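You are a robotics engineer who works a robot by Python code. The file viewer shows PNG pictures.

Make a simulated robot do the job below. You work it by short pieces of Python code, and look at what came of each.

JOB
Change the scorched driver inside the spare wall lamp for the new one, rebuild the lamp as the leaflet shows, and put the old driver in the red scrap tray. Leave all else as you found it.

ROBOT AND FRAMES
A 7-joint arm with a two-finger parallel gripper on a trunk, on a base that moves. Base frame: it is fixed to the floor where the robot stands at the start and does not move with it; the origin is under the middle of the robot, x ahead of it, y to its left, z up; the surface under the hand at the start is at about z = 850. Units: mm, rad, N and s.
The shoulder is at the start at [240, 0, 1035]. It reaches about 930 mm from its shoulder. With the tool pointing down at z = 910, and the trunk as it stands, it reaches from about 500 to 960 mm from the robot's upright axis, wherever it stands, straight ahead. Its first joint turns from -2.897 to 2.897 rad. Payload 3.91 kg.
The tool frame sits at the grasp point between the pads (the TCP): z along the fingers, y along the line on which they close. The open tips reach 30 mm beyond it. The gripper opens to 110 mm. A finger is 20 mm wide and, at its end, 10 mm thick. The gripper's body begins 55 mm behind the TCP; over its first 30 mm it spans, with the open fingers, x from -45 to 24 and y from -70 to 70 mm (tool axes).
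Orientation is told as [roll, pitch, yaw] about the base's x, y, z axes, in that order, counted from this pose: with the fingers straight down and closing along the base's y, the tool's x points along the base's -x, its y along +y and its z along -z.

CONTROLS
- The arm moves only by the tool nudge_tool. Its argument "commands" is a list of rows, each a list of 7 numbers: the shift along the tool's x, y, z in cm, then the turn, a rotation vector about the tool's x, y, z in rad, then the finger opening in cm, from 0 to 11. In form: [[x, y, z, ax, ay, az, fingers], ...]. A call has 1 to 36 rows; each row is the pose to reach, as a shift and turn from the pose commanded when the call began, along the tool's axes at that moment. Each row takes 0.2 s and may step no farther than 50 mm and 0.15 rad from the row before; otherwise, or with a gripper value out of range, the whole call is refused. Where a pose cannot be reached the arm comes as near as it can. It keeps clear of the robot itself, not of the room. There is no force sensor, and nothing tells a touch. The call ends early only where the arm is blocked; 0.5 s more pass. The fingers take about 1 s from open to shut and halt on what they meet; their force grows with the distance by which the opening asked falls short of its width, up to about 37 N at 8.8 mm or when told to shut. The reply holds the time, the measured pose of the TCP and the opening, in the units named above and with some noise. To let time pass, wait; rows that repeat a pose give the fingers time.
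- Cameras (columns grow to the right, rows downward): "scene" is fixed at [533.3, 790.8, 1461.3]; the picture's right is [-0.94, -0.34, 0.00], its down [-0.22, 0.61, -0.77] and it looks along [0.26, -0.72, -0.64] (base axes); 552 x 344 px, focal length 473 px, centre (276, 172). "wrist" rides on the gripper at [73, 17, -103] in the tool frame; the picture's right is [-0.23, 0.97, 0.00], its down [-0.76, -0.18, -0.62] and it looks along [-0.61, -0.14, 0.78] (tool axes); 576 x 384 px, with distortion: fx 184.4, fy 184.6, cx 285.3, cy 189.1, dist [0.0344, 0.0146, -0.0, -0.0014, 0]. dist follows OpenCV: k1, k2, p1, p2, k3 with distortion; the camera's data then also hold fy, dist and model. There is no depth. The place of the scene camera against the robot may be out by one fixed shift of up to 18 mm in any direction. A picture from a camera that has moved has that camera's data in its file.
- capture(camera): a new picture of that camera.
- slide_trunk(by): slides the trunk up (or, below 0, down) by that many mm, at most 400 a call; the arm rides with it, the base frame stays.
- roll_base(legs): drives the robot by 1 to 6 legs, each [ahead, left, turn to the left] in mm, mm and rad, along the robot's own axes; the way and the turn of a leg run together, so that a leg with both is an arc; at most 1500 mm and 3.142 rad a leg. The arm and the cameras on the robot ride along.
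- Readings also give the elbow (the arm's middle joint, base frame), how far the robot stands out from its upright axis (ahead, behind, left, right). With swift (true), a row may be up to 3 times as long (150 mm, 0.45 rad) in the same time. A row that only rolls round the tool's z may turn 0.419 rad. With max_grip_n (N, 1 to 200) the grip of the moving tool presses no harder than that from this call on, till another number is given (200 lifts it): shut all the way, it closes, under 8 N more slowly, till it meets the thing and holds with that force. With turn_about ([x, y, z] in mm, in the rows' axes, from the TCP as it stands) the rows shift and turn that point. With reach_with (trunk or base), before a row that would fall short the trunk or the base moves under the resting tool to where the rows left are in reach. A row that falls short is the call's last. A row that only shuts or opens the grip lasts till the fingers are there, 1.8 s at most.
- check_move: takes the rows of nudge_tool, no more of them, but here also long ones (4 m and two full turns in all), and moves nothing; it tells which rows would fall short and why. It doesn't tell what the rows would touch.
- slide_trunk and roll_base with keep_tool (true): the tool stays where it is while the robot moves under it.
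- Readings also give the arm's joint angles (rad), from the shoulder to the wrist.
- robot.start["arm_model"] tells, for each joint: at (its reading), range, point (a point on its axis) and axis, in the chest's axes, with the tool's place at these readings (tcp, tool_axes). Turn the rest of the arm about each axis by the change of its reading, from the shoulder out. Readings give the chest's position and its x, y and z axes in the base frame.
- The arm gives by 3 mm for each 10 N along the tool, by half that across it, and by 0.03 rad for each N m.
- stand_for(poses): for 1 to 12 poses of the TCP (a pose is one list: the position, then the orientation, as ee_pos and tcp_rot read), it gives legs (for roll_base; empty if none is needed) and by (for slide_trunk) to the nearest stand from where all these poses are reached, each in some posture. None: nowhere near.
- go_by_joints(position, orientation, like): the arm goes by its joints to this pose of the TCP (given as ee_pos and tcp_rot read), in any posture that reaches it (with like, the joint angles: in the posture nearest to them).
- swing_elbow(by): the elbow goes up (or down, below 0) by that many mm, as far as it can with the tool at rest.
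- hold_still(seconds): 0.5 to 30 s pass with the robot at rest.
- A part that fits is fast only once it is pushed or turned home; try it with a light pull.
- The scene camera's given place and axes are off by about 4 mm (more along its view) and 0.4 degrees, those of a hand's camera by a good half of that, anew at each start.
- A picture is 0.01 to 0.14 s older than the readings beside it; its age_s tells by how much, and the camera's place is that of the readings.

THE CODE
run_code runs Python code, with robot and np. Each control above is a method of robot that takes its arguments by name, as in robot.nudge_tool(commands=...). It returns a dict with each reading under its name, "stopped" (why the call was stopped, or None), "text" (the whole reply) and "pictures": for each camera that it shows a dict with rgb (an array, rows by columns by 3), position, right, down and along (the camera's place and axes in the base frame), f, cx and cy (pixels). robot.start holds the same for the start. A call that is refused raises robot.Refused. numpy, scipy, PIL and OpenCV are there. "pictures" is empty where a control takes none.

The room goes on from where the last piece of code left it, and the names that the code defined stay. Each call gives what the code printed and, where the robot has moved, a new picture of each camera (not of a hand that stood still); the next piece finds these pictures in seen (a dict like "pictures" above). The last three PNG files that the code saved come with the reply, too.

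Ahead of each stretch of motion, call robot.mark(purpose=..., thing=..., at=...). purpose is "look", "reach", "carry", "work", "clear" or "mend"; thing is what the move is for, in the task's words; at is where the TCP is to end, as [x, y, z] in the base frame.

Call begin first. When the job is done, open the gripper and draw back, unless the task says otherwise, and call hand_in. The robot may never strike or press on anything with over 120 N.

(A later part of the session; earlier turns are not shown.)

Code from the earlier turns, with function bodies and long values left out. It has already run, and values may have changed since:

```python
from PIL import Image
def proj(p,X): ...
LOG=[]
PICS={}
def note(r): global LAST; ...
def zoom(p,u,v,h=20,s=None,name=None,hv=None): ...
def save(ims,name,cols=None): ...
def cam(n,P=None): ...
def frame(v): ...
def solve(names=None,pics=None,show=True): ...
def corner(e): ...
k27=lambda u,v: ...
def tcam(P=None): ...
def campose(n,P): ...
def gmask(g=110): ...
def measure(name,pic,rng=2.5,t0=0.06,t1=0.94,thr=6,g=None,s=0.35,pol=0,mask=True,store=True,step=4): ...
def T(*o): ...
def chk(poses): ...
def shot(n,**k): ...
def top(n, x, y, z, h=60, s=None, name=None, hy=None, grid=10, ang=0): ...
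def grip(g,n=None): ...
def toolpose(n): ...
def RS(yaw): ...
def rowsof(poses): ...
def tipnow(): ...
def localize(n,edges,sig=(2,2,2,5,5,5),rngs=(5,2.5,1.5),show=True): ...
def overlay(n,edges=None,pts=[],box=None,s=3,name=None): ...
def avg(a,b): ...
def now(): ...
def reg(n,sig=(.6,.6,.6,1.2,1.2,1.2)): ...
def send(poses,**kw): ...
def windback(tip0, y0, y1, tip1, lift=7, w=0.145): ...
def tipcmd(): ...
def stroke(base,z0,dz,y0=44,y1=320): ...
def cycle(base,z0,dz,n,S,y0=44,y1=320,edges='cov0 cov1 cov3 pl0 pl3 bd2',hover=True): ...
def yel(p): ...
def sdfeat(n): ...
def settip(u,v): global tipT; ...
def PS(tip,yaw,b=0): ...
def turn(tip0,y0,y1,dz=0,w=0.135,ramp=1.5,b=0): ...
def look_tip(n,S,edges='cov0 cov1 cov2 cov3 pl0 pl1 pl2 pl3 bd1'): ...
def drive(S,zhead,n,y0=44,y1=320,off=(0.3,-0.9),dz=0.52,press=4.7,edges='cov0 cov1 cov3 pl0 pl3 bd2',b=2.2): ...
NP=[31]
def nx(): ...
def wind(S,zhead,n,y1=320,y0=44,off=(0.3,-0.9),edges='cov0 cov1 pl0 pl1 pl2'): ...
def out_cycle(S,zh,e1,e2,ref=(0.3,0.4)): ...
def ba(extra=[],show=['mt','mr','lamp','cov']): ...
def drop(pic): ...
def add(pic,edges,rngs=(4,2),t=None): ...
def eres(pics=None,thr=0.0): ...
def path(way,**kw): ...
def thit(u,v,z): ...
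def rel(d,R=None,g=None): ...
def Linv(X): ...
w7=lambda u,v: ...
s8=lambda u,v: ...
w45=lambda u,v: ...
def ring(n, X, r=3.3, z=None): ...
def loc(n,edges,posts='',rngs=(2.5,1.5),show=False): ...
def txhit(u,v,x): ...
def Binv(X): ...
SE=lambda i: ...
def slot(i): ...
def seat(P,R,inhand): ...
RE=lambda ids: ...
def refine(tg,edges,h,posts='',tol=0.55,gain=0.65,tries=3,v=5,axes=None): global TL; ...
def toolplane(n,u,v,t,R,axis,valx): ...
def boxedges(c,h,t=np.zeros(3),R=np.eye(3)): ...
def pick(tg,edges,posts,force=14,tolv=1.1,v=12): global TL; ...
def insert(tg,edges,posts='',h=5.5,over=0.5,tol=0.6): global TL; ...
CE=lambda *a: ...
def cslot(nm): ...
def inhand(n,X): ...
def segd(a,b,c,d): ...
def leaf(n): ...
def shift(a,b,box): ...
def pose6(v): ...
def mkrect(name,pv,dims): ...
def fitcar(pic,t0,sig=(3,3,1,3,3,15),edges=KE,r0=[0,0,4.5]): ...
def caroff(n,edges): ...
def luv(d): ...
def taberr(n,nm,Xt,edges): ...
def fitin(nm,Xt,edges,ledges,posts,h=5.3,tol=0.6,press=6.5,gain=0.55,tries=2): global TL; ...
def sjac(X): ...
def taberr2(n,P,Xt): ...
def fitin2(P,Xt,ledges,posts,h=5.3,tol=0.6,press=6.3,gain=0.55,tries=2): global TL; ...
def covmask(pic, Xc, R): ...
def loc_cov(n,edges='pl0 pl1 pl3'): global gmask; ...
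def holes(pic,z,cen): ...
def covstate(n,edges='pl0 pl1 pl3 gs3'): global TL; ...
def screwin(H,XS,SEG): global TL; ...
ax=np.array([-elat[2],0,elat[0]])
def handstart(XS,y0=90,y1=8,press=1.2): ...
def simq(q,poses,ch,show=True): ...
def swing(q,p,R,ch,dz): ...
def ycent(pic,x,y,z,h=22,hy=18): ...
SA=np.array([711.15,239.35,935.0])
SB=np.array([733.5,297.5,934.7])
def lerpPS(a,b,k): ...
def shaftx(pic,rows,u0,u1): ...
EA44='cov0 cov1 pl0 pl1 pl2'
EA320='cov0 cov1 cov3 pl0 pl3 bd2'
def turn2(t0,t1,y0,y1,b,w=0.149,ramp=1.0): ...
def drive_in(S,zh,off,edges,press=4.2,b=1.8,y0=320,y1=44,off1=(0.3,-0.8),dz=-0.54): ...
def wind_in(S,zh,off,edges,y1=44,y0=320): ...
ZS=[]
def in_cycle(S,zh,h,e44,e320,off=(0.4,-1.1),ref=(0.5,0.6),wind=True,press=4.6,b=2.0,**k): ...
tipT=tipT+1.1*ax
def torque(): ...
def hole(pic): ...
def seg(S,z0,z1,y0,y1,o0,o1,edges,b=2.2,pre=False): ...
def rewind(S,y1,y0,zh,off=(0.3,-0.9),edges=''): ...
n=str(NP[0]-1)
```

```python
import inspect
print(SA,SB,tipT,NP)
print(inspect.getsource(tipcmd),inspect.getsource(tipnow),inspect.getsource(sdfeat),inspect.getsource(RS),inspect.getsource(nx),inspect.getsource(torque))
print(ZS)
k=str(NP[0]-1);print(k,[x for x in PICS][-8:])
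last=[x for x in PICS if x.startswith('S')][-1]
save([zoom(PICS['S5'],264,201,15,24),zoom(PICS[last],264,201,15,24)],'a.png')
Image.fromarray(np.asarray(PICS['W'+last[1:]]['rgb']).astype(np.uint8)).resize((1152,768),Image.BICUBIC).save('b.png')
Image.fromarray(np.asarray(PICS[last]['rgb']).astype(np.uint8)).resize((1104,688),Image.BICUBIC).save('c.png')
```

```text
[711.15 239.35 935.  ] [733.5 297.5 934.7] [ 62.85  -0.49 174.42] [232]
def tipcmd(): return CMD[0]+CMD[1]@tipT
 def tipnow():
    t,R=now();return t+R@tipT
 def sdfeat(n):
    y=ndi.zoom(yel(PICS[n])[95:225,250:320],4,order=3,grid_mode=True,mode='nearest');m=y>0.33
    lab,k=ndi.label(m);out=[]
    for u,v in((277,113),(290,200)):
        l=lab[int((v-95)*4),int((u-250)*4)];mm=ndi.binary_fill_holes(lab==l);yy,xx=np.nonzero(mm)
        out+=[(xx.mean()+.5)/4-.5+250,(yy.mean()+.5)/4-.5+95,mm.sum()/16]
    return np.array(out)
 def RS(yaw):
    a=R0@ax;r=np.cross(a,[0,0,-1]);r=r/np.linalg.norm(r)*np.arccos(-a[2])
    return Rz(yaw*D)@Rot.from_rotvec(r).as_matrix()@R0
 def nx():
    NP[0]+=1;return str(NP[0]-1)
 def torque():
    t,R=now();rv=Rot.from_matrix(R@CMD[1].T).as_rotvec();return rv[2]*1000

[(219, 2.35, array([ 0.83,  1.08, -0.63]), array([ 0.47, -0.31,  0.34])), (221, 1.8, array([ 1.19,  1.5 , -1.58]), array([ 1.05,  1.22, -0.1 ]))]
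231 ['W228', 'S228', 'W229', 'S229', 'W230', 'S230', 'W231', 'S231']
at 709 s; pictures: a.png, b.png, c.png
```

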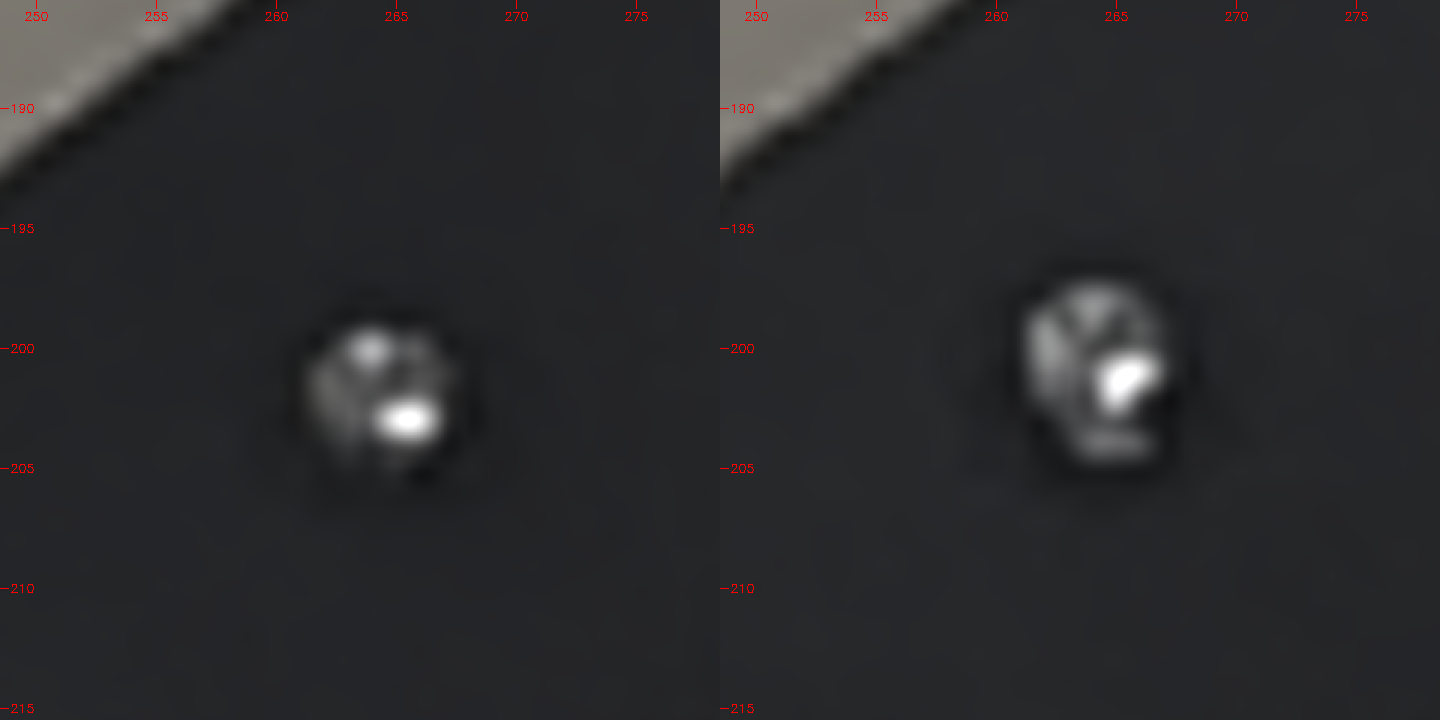

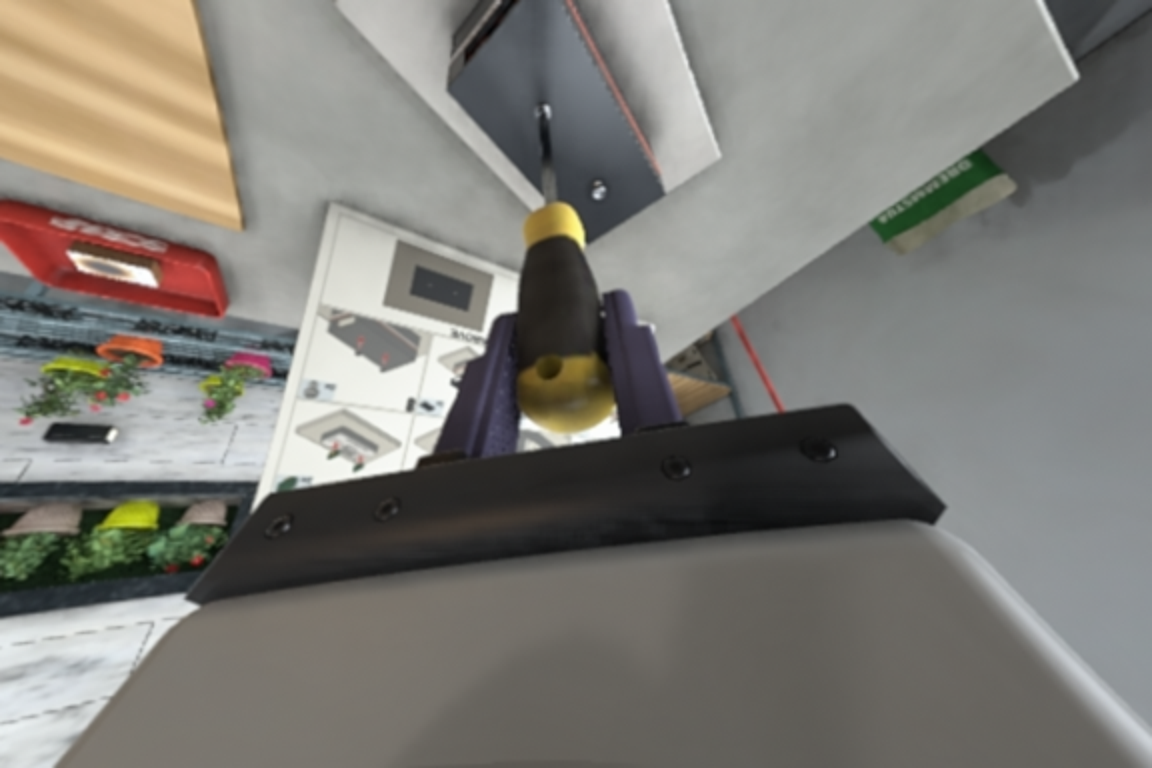

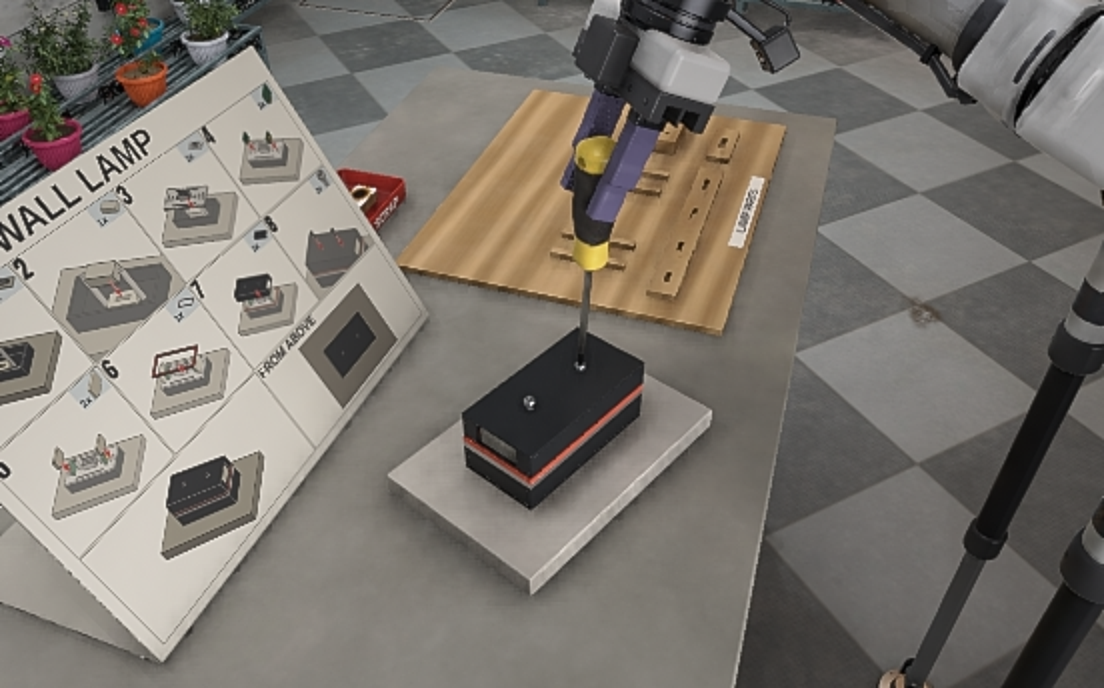

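```python
cur=tipcmd();up=SA+[0.3,-0.8,4];top0=SA+[0.3,-1.0,13];top1=SB+[0.3,-1.0,13]
pp=[PS((cur+up)/2,44),PS(up,44),PS(top0,44)]+turn2(top0,top1,44,320,0)+[PS(SB+[0.3,-1.0,6.6],320)]
print(len(pp))
o=simq(LAST['joint angles'],pp,np.array(LAST['chest position']))
print(robot.check_move(commands=rowsof(pp[:36]))['text'][:500])
```

```text
37
[ 703.  231. 1117.] [-1.77  1.76  1.13  2.29  1.52  1.68  1.82] el [ 341.  350. 1222.] 0.0
[ 706.  233. 1133.] [-1.74  1.81  1.12  2.25  1.49  1.71  1.71] el [ 350.  346. 1240.] 0.0
[ 711.  236. 1133.] [-1.66  1.92  1.2   2.18  1.45  1.79  1.27] el [ 380.  336. 1275.] 0.0
[ 718.  241. 1133.] [-1.58  2.    1.3   2.06  1.37  1.86  0.87] el [ 410.  324. 1297.] 0.0
[ 723.  248. 1133.] [-1.51  2.04  1.4   1.92  1.26  1.91  0.5 ] el [ 433.  315. 1309.] 0.0
[ 728.  257. 1133.] [-1.46  2.07  1.49  1.78  1.13  1.94  0.15] el [ 448.  309. 1314.] 0.0
[ 731.  266. 1133.] [-1.45  2.08  1.56  1.66  0.99  1.93 -0.19] el [ 451.  307. 1317.] 0.0
[ 733.  275. 1133.] [-1.47  2.1   1.61  1.58  0.85  1.87 -0.52] el [ 444.  307. 1320.] 0.0
[ 733.  284. 1133.] [-1.53  2.12  1.65  1.56  0.72  1.77 -0.86] el [ 425.  306. 1326.] 0.0
[ 731.  291. 1133.] [-1.63  2.16  1.68  1.59  0.61  1.62 -1.19] el [ 397.  302. 1338.] 0.0
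[ 729.  297. 1133.] [-1.74  2.16  1.63  1.67  0.59  1.46 -1.58] el [ 362.  301. 1339.] 0.0
[ 728.  301. 1133.] [-1.86  2.16  1.56  1.78  0.63  1.28 -2.01] el [ 327.  296. 1341.] 0.0
[ 727.  303. 1126.] [-1.91  2.16  1.53  1.85  0.69  1.18 -2.28] el [ 311.  293. 1341.] 0.0
[ 727.  303. 1126.] [-1.91  2.16  1.53  1.85  0.69  1.18 -2.28] el [ 311.  293. 1341.] 0.0
would fall short: row 16, 17, 18, 19, 20, 21, 22, 23, 24, 25, 26, 27, 28, 29, 30, 31, 32, 33, 34, 35, 36 (row 16: the arm would meet the robot's body; short by 2.0 mm and 0.087 rad; another posture of the arm reaches the last pose; with reach_with the robot looks for a place from which the rows are in reach)
at 709 s; pictures: scene, wrist
```

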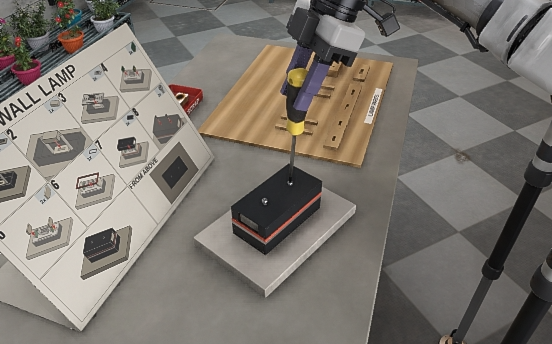

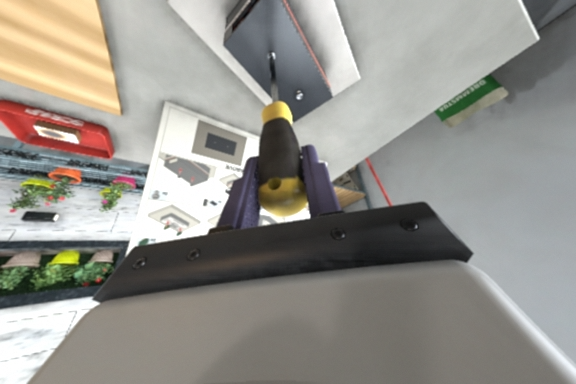

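```python
np.set_printoptions(precision=2,suppress=True,linewidth=160)
for i,l in enumerate(LOG):
    if l[0][2]>1090 and l[0][2]<1145 and l[0][1]>200 and l[0][0]<780: print(i,l[0],l[1],l[3])
def ck(pp): print(robot.check_move(commands=rowsof(pp[:36]))['text'][:400])
ck([PS((cur+up)/2,44),PS(top0,44)]+turn2(top0,top0,44,320,0))
ck([PS(top0,44),PS((top0+top1)/2,44),PS(top1,44)]+turn2(top1,top1,44,320,0))
```

```text
11 [ 697.3  238.1 1129.9] [-0.01 -0.4   0.  ] [-1.87  1.6   1.09  2.24  1.39  1.56  2.73]
12 [ 702.7  241.1 1118.8] [-0.01 -0.4   0.  ] [-1.88  1.6   1.12  2.25  1.41  1.53  2.73]
13 [ 699.6  239.4 1116.7] [-0.01 -0.41  0.  ] [-1.89  1.6   1.12  2.26  1.42  1.52  2.73]
14 [ 710.9  227.6 1115.5] [ 0.   -0.41  1.57] [-1.61  1.96  1.31  2.19  1.45  1.77  0.98]
15 [ 703.   246.  1117.1] [ 0.   -0.41 -0.7 ] [-1.97  1.92  1.35  2.08  0.94  1.24 -2.56]
16 [ 703.8  231.5 1121.1] [-0.   -0.4   0.77] [-1.77  1.74  1.15  2.31  1.55  1.67  1.82]
17 [ 702.7  246.2 1117. ] [-0.   -0.41 -0.7 ] [-1.97  1.93  1.35  2.08  0.93  1.24 -2.56]
18 [ 704.   232.6 1125.8] [-0.   -0.4   0.77] [-1.77  1.74  1.14  2.3   1.54  1.68  1.82]
19 [ 702.7  245.9 1119.2] [ 0.   -0.41 -0.7 ] [-1.98  1.92  1.35  2.09  0.94  1.23 -2.56]
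20 [ 704.7  231.6 1125.2] [-0.   -0.4   0.77] [-1.77  1.74  1.13  2.3   1.54  1.68  1.82]
21 [ 703.1  246.1 1121.6] [-0.01 -0.4  -0.69] [-1.97  1.93  1.35  2.07  0.92  1.25 -2.56]
22 [ 703.3  234.1 1123.8] [-0.   -0.4   0.77] [-1.79  1.78  1.15  2.3   1.52  1.63  1.83]
23 [ 719.4  236.  1118.7] [-0.   -0.4   2.79] [-1.46  1.96  1.46  1.86  1.14  1.96 -0.07]
24 [ 704.4  246.  1119.1] [-0.   -0.41 -0.7 ] [-1.97  1.93  1.34  2.08  0.93  1.24 -2.56]
25 [ 704.8  233.6 1126.4] [-0.   -0.4   0.77] [-1.79  1.77  1.15  2.3   1.52  1.64  1.83]
26 [ 703.   246.2 1119.5] [ 0.   -0.41 -0.7 ] [-1.97  1.93  1.35  2.08  0.93  1.23 -2.56]
27 [ 702.2  233.2 1124.1] [ 0.   -0.4   0.77] [-1.77  1.73  1.14  2.3   1.55  1.68  1.83]
28 [ 703.7  245.9 1121.1] [ 0.   -0.41 -0.7 ] [-1.97  1.95  1.35  2.08  0.91  1.23 -2.55]
29 [ 704.1  233.2 1125.8] [-0.   -0.4   0.77] [-1.77  1.74  1.14  2.3   1.54  1.68  1.83]
30 [ 704.5  246.1 1121. ] [ 0.   -0.41 -0.7 ] [-1.97  1.92  1.34  2.08  0.94  1.25 -2.57]
31 [ 704.7  245.1 1137.5] [-0.01 -0.39 -0.7 ] [-1.96  1.95  1.3   2.05  0.9   1.28 -2.57]
32 [ 724.3  298.1 1121.6] [-0.   -0.4   0.11] [-1.84  1.6   1.15  2.09  1.47  1.55  2.77]
33 [ 735.2  286.9 1116.6] [-0.01 -0.41  1.92] [-1.55  1.92  1.4   1.95  1.48  1.88  0.83]
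34 [ 725.9  305.4 1118.4] [-0.   -0.41 -0.7 ] [-1.9   1.94  1.44  1.88  0.91  1.27 -2.41]
35 [ 726.8  292.1 1121.8] [-0.   -0.4   0.77] [-1.8   1.76  1.22  2.15  1.58  1.59  2.  ]
36 [ 725.1  305.5 1118.7] [-0.01 -0.41 -0.7 ] [-1.9   1.9   1.41  1.88  0.95  1.31 -2.43]
37 [ 725.7  293.9 1123.6] [-0.01 -0.4   0.77] [-1.8   1.76  1.22  2.15  1.57  1.59  2.  ]
38 [ 724.8  304.6 1118.2] [ 0.   -0.41 -0.7 ] [-1.9   1.91  1.41  1.88  0.93  1.3  -2.43]
39 [ 726.1  289.6 1124.5] [-0.   -0.39  0.77] [-1.8   1.77  1.22  2.15  1.57  1.58  2.  ]
40 [ 725.3  305.6 1120.8] [ 0.   -0.41 -0.7 ] [-1.9   1.91  1.42  1.88  0.93  1.29 -2.42]
41 [ 725.2  290.  1123.8] [ 0.   -0.4   0.77] [-1.78  1.74  1.21  2.15  1.59  1.62  1.99]
42 [ 724.6  305.8 1120.4] [ 0.  -0.4 -0.7] [-1.9   1.93  1.43  1.88  0.92  1.28 -2.41]
43 [ 723.5  291.4 1125.7] [-0.   -0.4   0.77] [-1.8   1.77  1.22  2.15  1.57  1.59  2.  ]
44 [ 723.3  304.6 1120.7] [ 0.  -0.4 -0.7] [-1.9   1.92  1.41  1.88  0.93  1.3  -2.43]
45 [ 724.   290.3 1127. ] [-0.   -0.4   0.77] [-1.78  1.74  1.19  2.15  1.59  1.63  1.99]
46 [ 724.4  306.7 1123. ] [ 0.  -0.4 -0.7] [-1.9   1.94  1.43  1.87  0.91  1.29 -2.41]
47 [ 724.7  291.5 1127.4] [-0.   -0.39  0.77] [-1.8   1.77  1.22  2.15  1.57  1.59  1.99]
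48 [ 724.4  305.6 1122.9] [-0.  -0.4 -0.7] [-1.9   1.93  1.41  1.88  0.92  1.3  -2.42]
244 [ 702.1  245.9 1128. ] [ 0.  -0.4 -0.7] [-1.96  1.93  1.28  2.05  0.91  1.31 -2.58]
245 [ 701.3  245.8 1125.1] [ 0.   -0.39 -0.7 ] [-1.97  1.93  1.28  2.06  0.92  1.31 -2.58]
246 [ 703.2  231.2 1119.5] [ 0.   -0.4   0.77] [-1.77  1.77  1.12  2.29  1.51  1.68  1.83]
247 [ 701.4  244.5 1124.3] [ 0.   -0.39 -0.7 ] [-1.97  1.92  1.28  2.06  0.92  1.31 -2.58]
248 [ 701.8  232.  1118.5] [-0.   -0.4   0.77] [-1.77  1.76  1.12  2.29  1.52  1.68  1.82]
249 [ 702.1  246.4 1124.2] [ 0.   -0.39 -0.7 ] [-1.96  1.92  1.28  2.05  0.92  1.31 -2.58]
250 [ 702.9  230.4 1119.4] [-0.   -0.4   0.77] [-1.77  1.76  1.12  2.29  1.52  1.68  1.82]
251 [ 703.   245.6 1123. ] [ 0.  -0.4 -0.7] [-1.97  1.93  1.29  2.06  0.92  1.29 -2.58]
252 [ 703.4  232.  1118.6] [-0.   -0.41  0.77] [-1.78  1.77  1.12  2.3   1.52  1.67  1.82]
253 [ 703.6  245.1 1123.3] [ 0.  -0.4 -0.7] [-1.97  1.94  1.3   2.06  0.91  1.29 -2.57]
254 [ 702.  232. 1117.] [-0.   -0.4   0.77] [-1.78  1.77  1.13  2.3   1.52  1.67  1.82]
255 [ 703.7  245.8 1123.9] [-0.  -0.4 -0.7] [-1.96  1.92  1.29  2.05  0.92  1.3  -2.58]
256 [ 719.3  230.9 1117.4] [ 0.   -0.4   2.34] [-1.47  1.97  1.38  1.95  1.25  1.97  0.31]
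257 [ 702.7  231.8 1116.7] [-0.   -0.4   0.77] [-1.77  1.76  1.12  2.29  1.52  1.68  1.82]
258 [ 700.3  238.7 1117.3] [ 0.   -0.4   0.04] [-1.84  1.56  1.05  2.24  1.42  1.62  2.68]
259 [ 720.   240.1 1122.2] [ 0.  -0.4 -3. ] [-1.48  1.99  1.46  1.74  0.97  1.96 -0.46]
260 [ 719.3  231.8 1118.3] [ 0.   -0.4   2.39] [-1.47  1.98  1.4   1.93  1.23  1.97  0.27]
261 [ 712.   227.5 1117.6] [ 0.   -0.4   1.61] [-1.6   1.95  1.27  2.16  1.42  1.84  0.96]
262 [ 701.1  230.8 1117.6] [-0.   -0.41  0.78] [-1.78  1.76  1.12  2.31  1.53  1.67  1.81]
would fall short: row 15, 16, 17, 18, 19, 20, 21, 22, 23, 24, 25, 26, 27, 28, 29, 30, 31, 32, 33, 34, 35 (row 15: the arm would meet the robot's body; short by 1.0 mm and 0.14 rad; another posture of the arm reaches the last pose; with reach_with the robot looks for a place from which the rows are in reach)
would fall short: row 17, 18, 19, 20, 21, 22, 23, 24, 25, 26, 27, 28, 29, 30, 31, 32, 33, 34, 35, 36 (row 17: the arm would meet the robot's body; short by 1.0 mm and 0.07 rad; another posture of the arm reaches the last pose; with reach_with the robot looks for a place from which the rows are in reach)
at 709 s; pictures: scene, wrist
```

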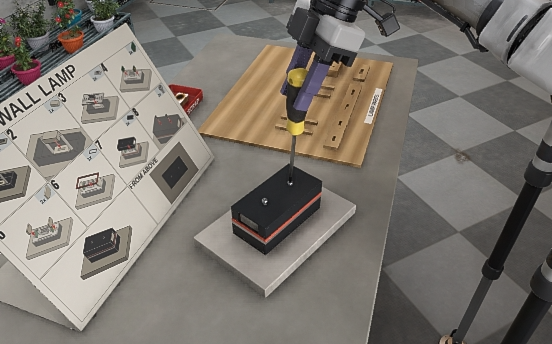

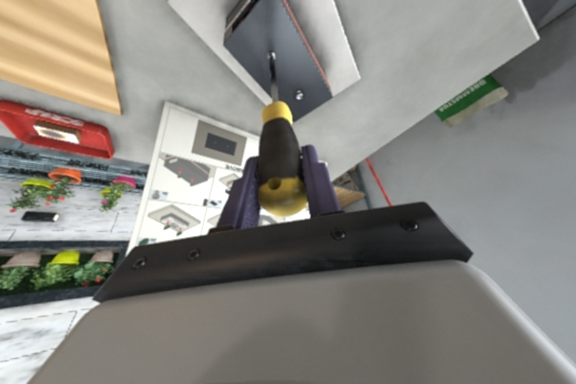

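```python
for h in (2,5.5,8,10):
    t0=SA+[0.3,-1,h];t1=SB+[0.3,-1,h]
    print(h);ck([PS((cur+t0)/2,44),PS(t0,44)]+turn2(t0,t0,44,320,0))
    ck([PS((cur+t0)/2,44),PS(t0,44)]+turn2(t0,t1,44,320,0))
```

```text
2
every row is in reach
every row is in reach
5.5
every row is in reach
every row is in reach
8
every row is in reach
every row is in reach
10
every row is in reach
every row is in reach
at 709 s; pictures: scene, wrist
```

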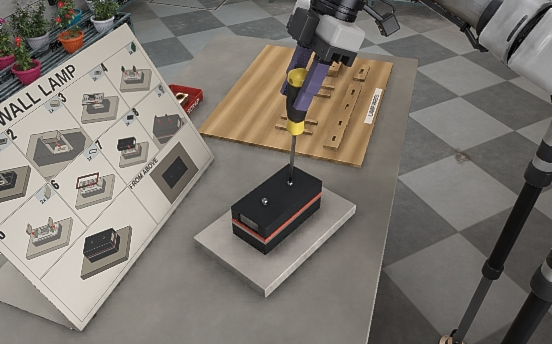

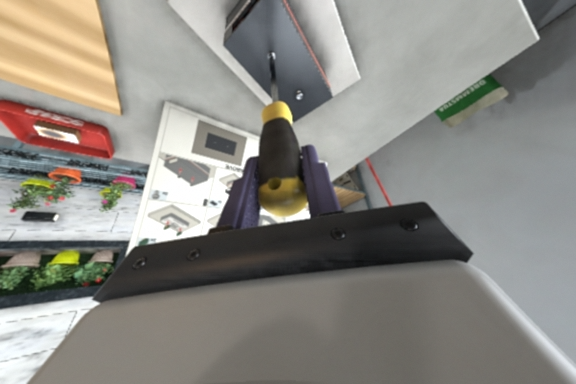

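```python
t0=SA+[0.3,-1,6.5];t1=SB+[0.3,-1,10.3]
pp=[PS((cur+t0)/2,44),PS(t0,44)]+turn2(t0,t1,44,320,0)+[PS(SB+[0.3,-1.0,6.4],320)]
print(len(pp));c=robot.check_move(commands=rowsof(pp[:36]))['text'];print(c)
if 'every row' in c:
    robot.mark(purpose='work',thing='drive the far screw in',at=list(map(float,pp[-1][0])))
    send(pp);n=nx();h=look_tip(n,SB,EA320);print(sdfeat('W'+n))
```

```text
36
every row is in reach
t 716.5 ee [726.2, 304.3, 1126.0] rot [-0.002, -0.393, -0.699] grip 32.4 q [-1.888, 1.927, 1.368, 1.852, 0.92, 1.351, -2.442] stopped None
 tcp [ 726.16  304.15 1125.55] err [-0.92  1.38 -0.72] rot err mrad [-0.66  2.87 -0.97] elbow [306.5, 330.1, 1272.8]
232 tip readings [-1.16  0.25  5.66] picture [ 0.27 -0.78  4.37] cmd [ 0.3 -1.   6.4]
[ 275.24  111.82  392.38  282.16  195.37 1490.69]
at 717 s; pictures: scene, wrist, a.png
```

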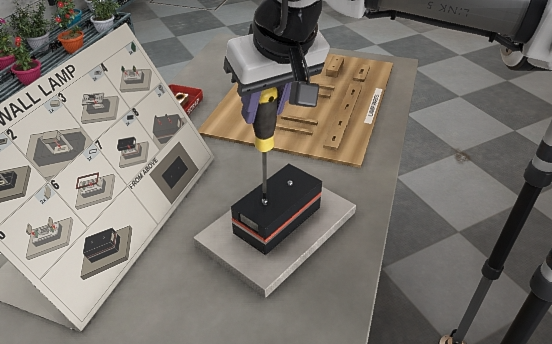

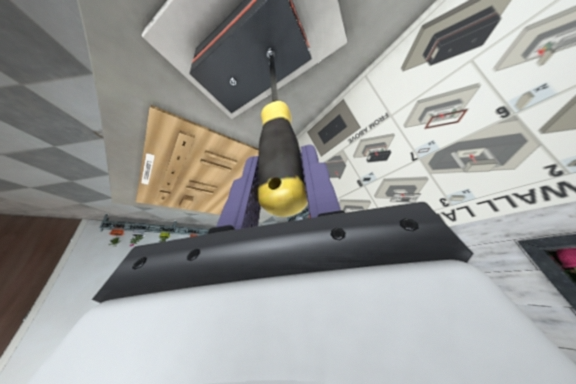

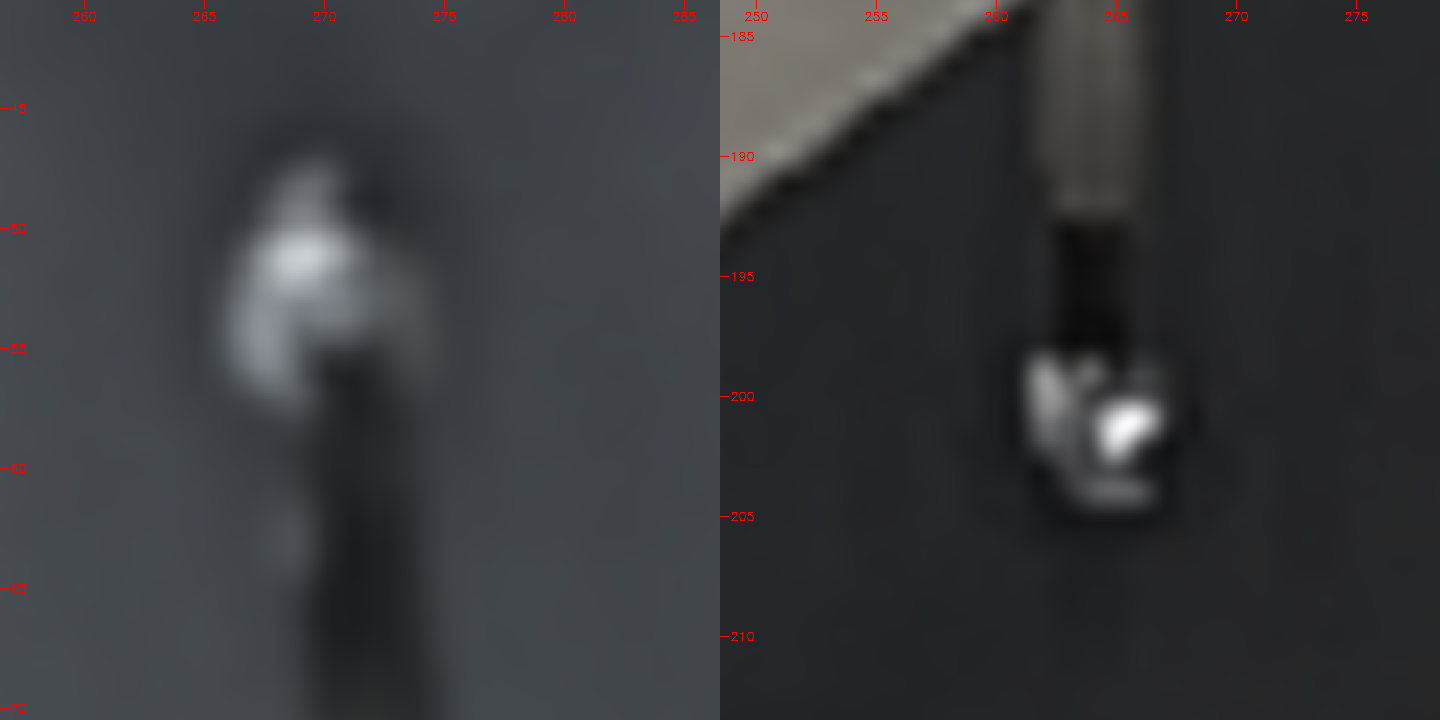

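```python
ims=[]
for k in ('218','222','224','232'):
    ims.append(zoom(PICS['W'+k],272,56,12,16));print(k,sdfeat('W'+k))
for k in ('218','222','224','232'):
    uv=proj(cam('S'+k),SB if k=='232' else SA)[0];ims.append(zoom(PICS['S'+k],uv[0],uv[1]-3,12,16));print(uv)
save(ims,'a.png',4)
for e in ('cov0 cov1 cov3 pl0 pl3 bd2','cov0 cov1 cov2 cov3 pl0 pl1 pl2 pl3 bd2','cov0 cov1 cov2 cov3 pl0 pl3'):
    t,R=localize('W232',e.split(),sig=(1,1,1,2,2,2),rngs=(3,1.5),show=False);print(e,t+R@tipT-SB)
```

```text
218 [ 275.66  113.    403.38  282.78  197.27 1469.19]
222 [ 275.41  112.45  396.69  282.6   196.55 1480.62]
224 [ 275.47  112.5   389.56  282.39  195.99 1502.88]
232 [ 275.24  111.82  392.38  282.16  195.37 1490.69]
[289.76 182.02]
[289.76 182.02]
[289.76 182.02]
[264.45 201.87]
cov0 cov1 cov3 pl0 pl3 bd2 [ 0.28 -0.79  4.35]
cov0 cov1 cov2 cov3 pl0 pl1 pl2 pl3 bd2 [ 0.14 -0.34  4.74]
cov0 cov1 cov2 cov3 pl0 pl3 [ 0.14 -0.33  4.74]
at 717 s; pictures: a.png
```

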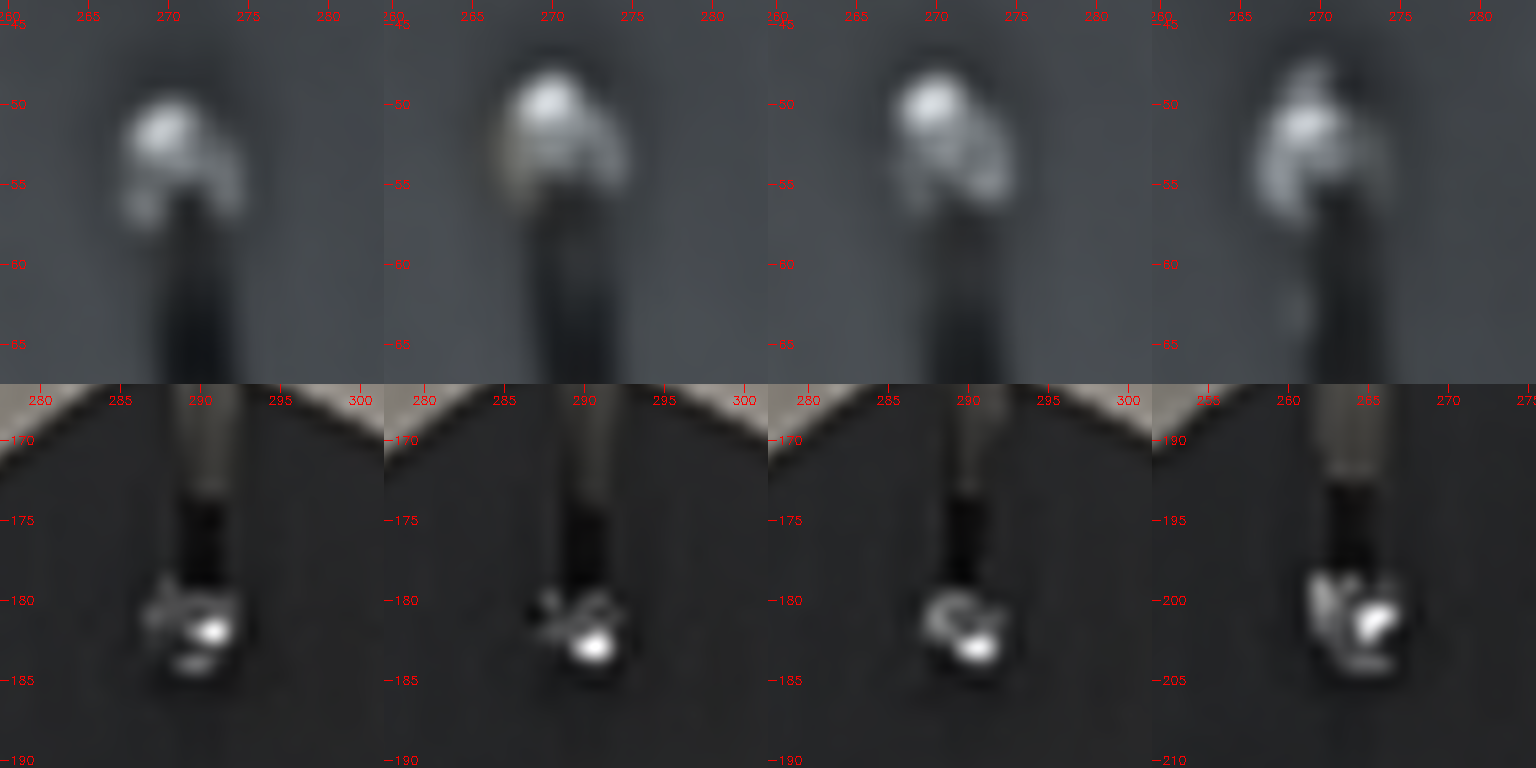

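```python
r=drive_in(SB,3.2,(-0.1,-1.2),EA44,press=5.5,b=2.2,off1=(0.2,-0.8))
```

```text
t 724.0 ee [725.1, 290.9, 1120.7] rot [-0.002, -0.403, 0.772] grip 32.4 q [-1.78, 1.744, 1.171, 2.136, 1.578, 1.648, 1.993] stopped None
 tcp [ 725.45  290.69 1120.11] err [-0.19  2.02  3.07] rot err mrad [ 4.32 -6.49  3.34] elbow [339.9, 354.6, 1211.5]
233 tip readings [0.06 0.04 0.31] picture [ 0.71 -0.04 -0.91] cmd [-0.92 -2.8  -2.84]
[ 275.3   111.3   385.69  284.5   159.5  9100.  ]
at 724 s; pictures: scene, wrist, a.png
```

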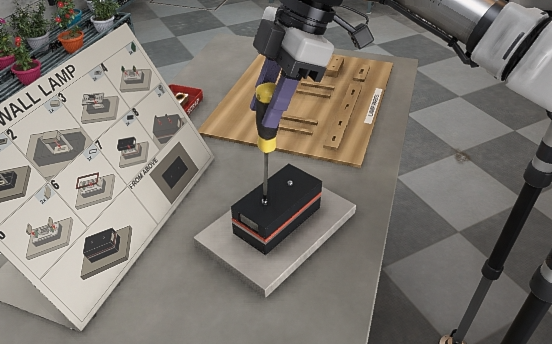

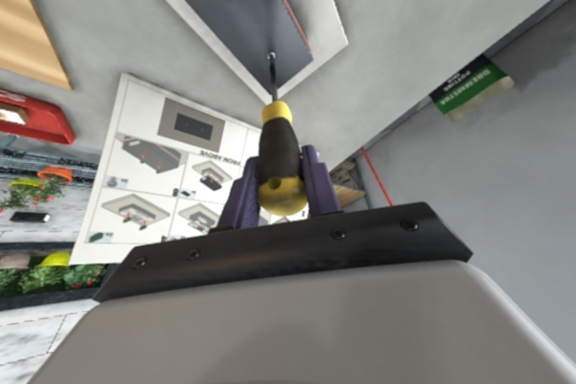

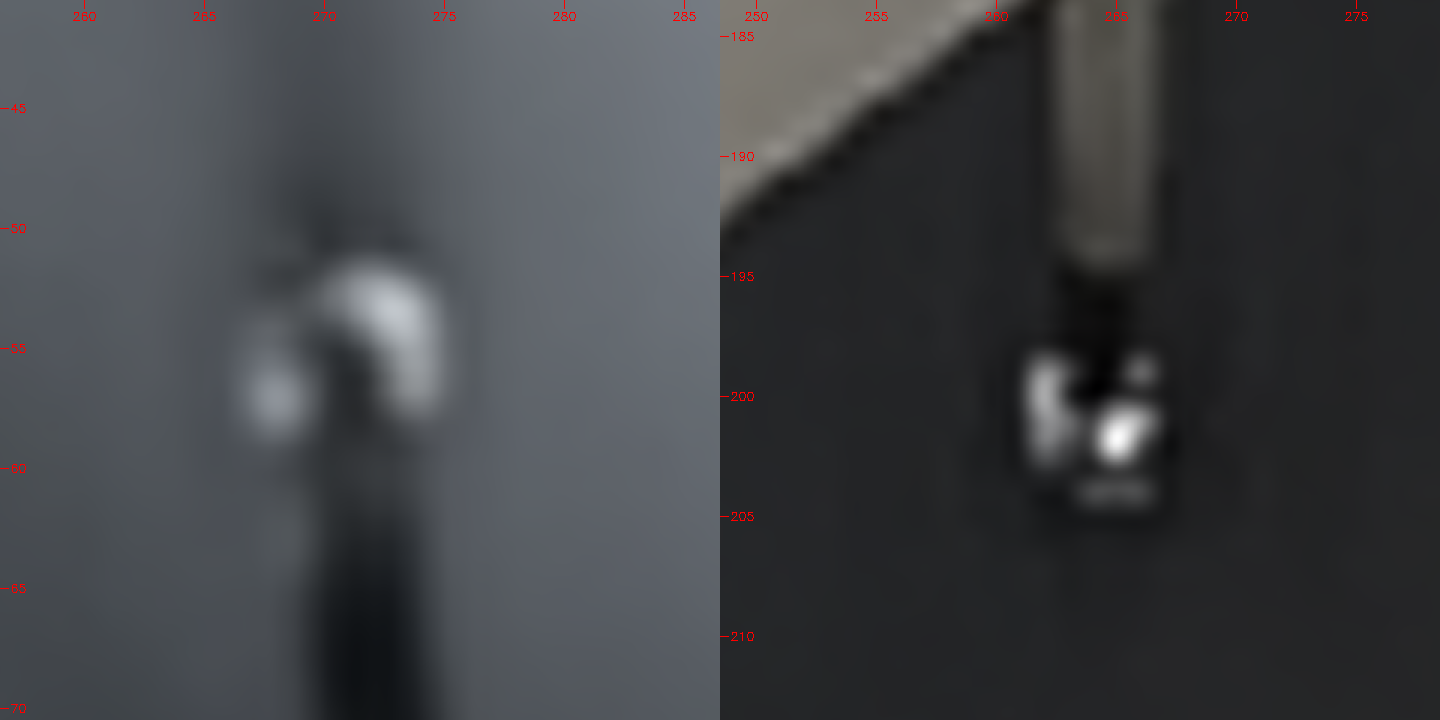

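```python
EB320='cov0 cov1 cov2 cov3 pl0 pl3 bd2'
def cyc(zh,off=(0.0,-1.1)):
    h=wind_in(SB,zh,off,EB320);k=str(NP[0]-1)
    im=[zoom(PICS['W'+k],272,56,12,16),zoom(PICS['S'+k],264,199,12,16)]
    err=h[:2]-[0.2,-0.3]
    if np.linalg.norm(err)>2.0: print('aim off');return
    r=drive_in(SB,zh,np.array(off)-0.5*err,EA44,press=5.4,b=2.2,off1=(0.2,-0.8));k=str(NP[0]-1)
    ZS.append((k,zh,r.round(2),(tipnow()-SB).round(2)))
    save(im+[zoom(PICS['W'+k],272,56,12,16),zoom(PICS['S'+k],264,199,12,16)],'a.png',4)
    return r
r=cyc(2.65)
```

```text
t 731.6 ee [727.0, 304.0, 1125.7] rot [-0.001, -0.396, -0.697] grip 32.4 q [-1.881, 1.895, 1.347, 1.852, 0.946, 1.374, -2.463] stopped None
 tcp [ 726.9   303.7  1124.79] err [ 0.12  1.03 -0.73] rot err mrad [-1.27  0.11  0.82] elbow [309.3, 331.9, 1257.3]
234 tip readings [ 0.1  -0.3   4.93] picture [ 1.1  -1.53  3.93] cmd [ 0.   -1.1   5.65]
[ 275.07  111.36  397.81  281.98  195.01 1499.25]
t 739.0 ee [724.5, 290.4, 1119.6] rot [-0.004, -0.401, 0.772] grip 32.3 q [-1.78, 1.738, 1.171, 2.138, 1.58, 1.648, 1.995] stopped None
 tcp [ 724.56  289.86 1119.7 ] err [-1.08  1.18  3.11] rot err mrad [ 2.49 -6.03  2.38] elbow [338.6, 349.7, 1214.5]
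235 tip readings [-0.91 -1.14 -0.12] picture [ 0.16 -0.51 -0.97] cmd [-0.92 -2.8  -3.29]
[ 275.2   111.09  384.12  284.5   159.5  9100.  ]
at 739 s; pictures: scene, wrist, a.png
```

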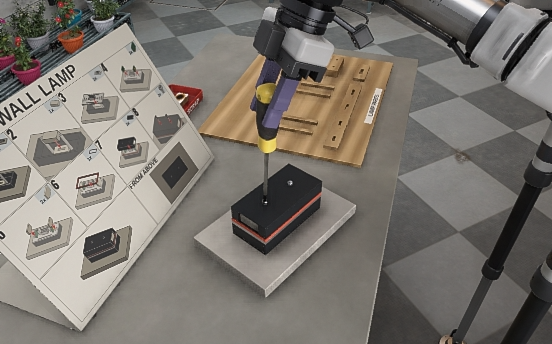

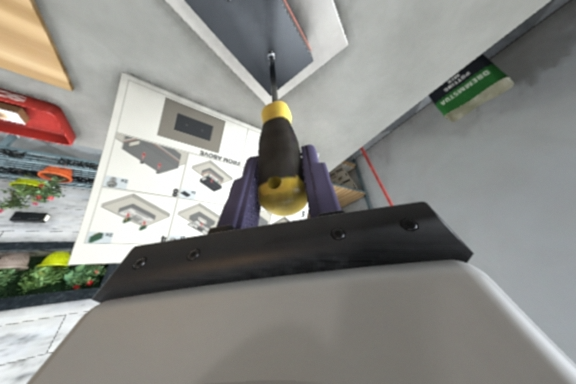

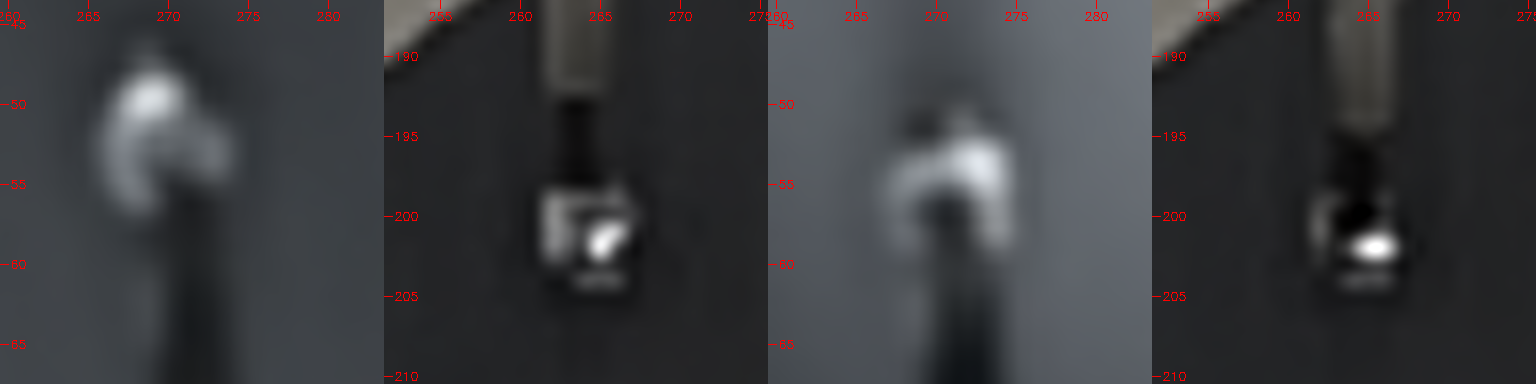

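```python
r=cyc(2.15,off=(-0.3,-0.8))
```

```text
t 746.5 ee [727.9, 303.6, 1125.7] rot [0.003, -0.395, -0.702] grip 32.3 q [-1.88, 1.892, 1.342, 1.855, 0.953, 1.375, -2.466] stopped None
 tcp [ 727.5   303.84 1125.65] err [1.02 0.87 0.62] rot err mrad [ 1.73 -0.82 -2.19] elbow [307.2, 332.5, 1257.9]
236 tip readings [0.86 0.38 5.77] picture [ 1.43 -1.27  4.27] cmd [-0.3  -0.8   5.15]
[ 275.03  111.21  389.69  281.92  194.54 1507.44]
t 753.9 ee [725.1, 288.8, 1119.3] rot [0.0, -0.406, 0.771] grip 32.3 q [-1.794, 1.778, 1.194, 2.142, 1.562, 1.606, 1.99] stopped None
 tcp [ 725.53  288.63 1119.21] err [-0.11 -0.04  3.13] rot err mrad [ 7.19 -6.12  3.39] elbow [334.0, 347.2, 1226.9]
237 tip readings [ 0.08 -1.49 -0.57] picture [ 0.54 -0.31 -1.52] cmd [-0.92 -2.8  -3.79]
[ 275.17  110.68  385.88  284.5   159.5  9100.  ]
at 754 s; pictures: scene, wrist, a.png
```

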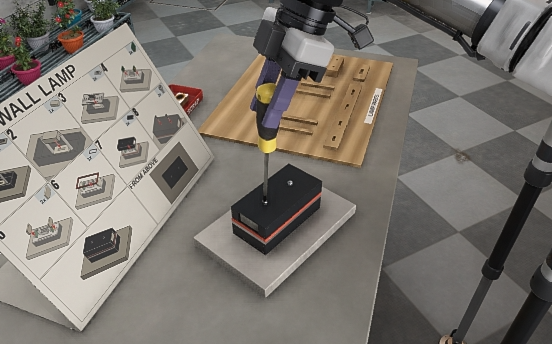

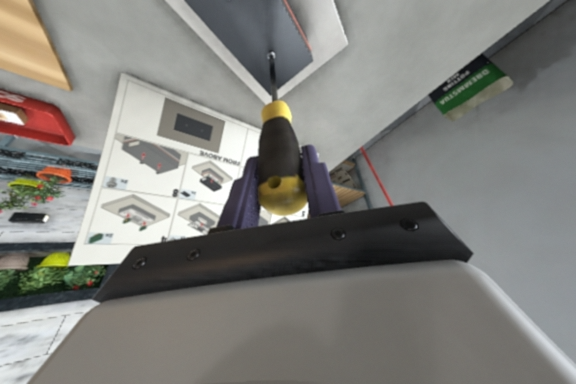

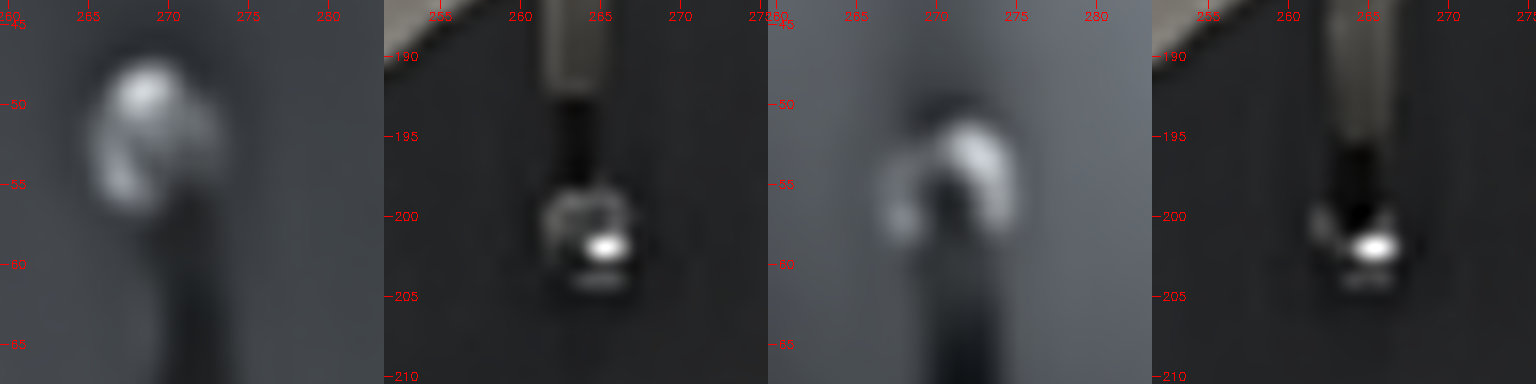

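```python
r=cyc(1.6,off=(-0.9,-0.6))
```

```text
t 761.6 ee [725.2, 306.6, 1123.6] rot [-0.001, -0.394, -0.699] grip 32.3 q [-1.899, 1.948, 1.386, 1.855, 0.901, 1.33, -2.426] stopped None
 tcp [ 724.92  306.01 1123.58] err [-0.96  2.84 -0.9 ] rot err mrad [ 1.08  1.24 -0.22] elbow [305.5, 323.0, 1277.4]
238 tip readings [-2.09  2.44  3.69] picture [-1.6   0.3   2.68] cmd [-0.9 -0.6  4.6]
[ 274.97  110.95  375.62  281.83  194.18 1513.19]
t 769.0 ee [725.7, 289.6, 1118.8] rot [0.005, -0.403, 0.768] grip 32.3 q [-1.777, 1.749, 1.178, 2.138, 1.58, 1.644, 1.991] stopped None
 tcp [ 725.74  289.28 1118.95] err [0.1  0.61 3.41] rot err mrad [ 8.6  -3.32  1.75] elbow [339.3, 347.5, 1213.7]
239 tip readings [-0.22 -0.59 -0.84] picture [ 0.5  -0.03 -1.59] cmd [-0.92 -2.8  -4.34]
[ 275.07  110.31  384.69  284.5   159.5  9100.  ]
at 769 s; pictures: scene, wrist, a.png
```

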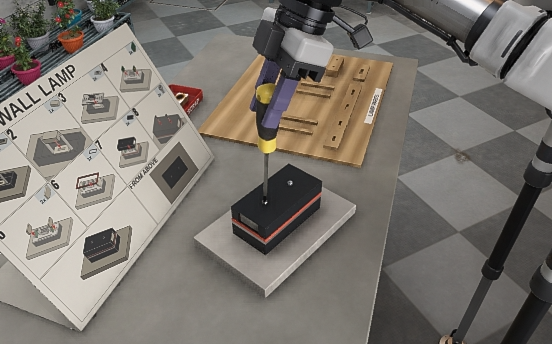

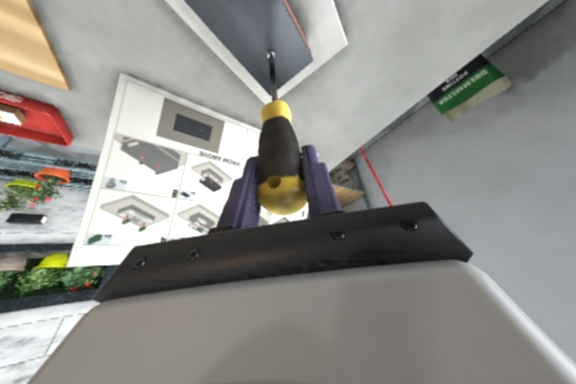

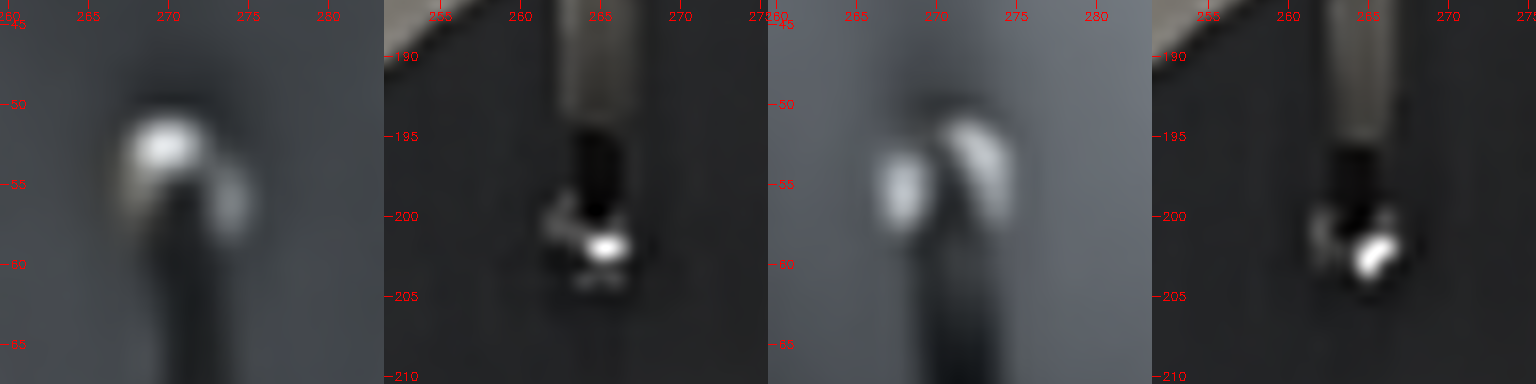

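```python
tipT=tipT+0.9*ax/np.linalg.norm(ax);print(ax,tipT)
r=cyc(1.05,off=(-0.3,-0.9))
```

```text
[0.39 0.   0.92] [ 63.2   -0.49 175.25]
t 776.5 ee [727.5, 303.9, 1125.1] rot [0.001, -0.398, -0.7] grip 32.3 q [-1.881, 1.895, 1.342, 1.852, 0.944, 1.375, -2.461] stopped None
 tcp [ 727.04  304.23 1125.07] err [0.56 1.36 0.25] rot err mrad [-1.49 -2.06 -1.64] elbow [308.8, 333.6, 1260.7]
240 tip readings [0.63 0.17 4.32] picture [ 1.1  -1.34  3.51] cmd [-0.3  -0.9   4.05]
[ 274.8   110.54  376.19  281.76  193.81 1515.31]
t 784.0 ee [724.9, 289.2, 1118.7] rot [-0.003, -0.403, 0.771] grip 32.2 q [-1.799, 1.784, 1.196, 2.142, 1.557, 1.599, 1.993] stopped None
 tcp [ 725.55  289.12 1118.99] err [-0.09  0.44  3.11] rot err mrad [ 4.43 -6.85  2.62] elbow [332.0, 347.5, 1226.9]
241 tip readings [ 0.24 -1.52 -1.7 ] picture [ 0.23 -0.13 -3.34] cmd [-0.92 -2.8  -4.89]
[ 274.75  110.13  375.5   284.5   159.5  9100.  ]
at 784 s; pictures: scene, wrist, a.png
```

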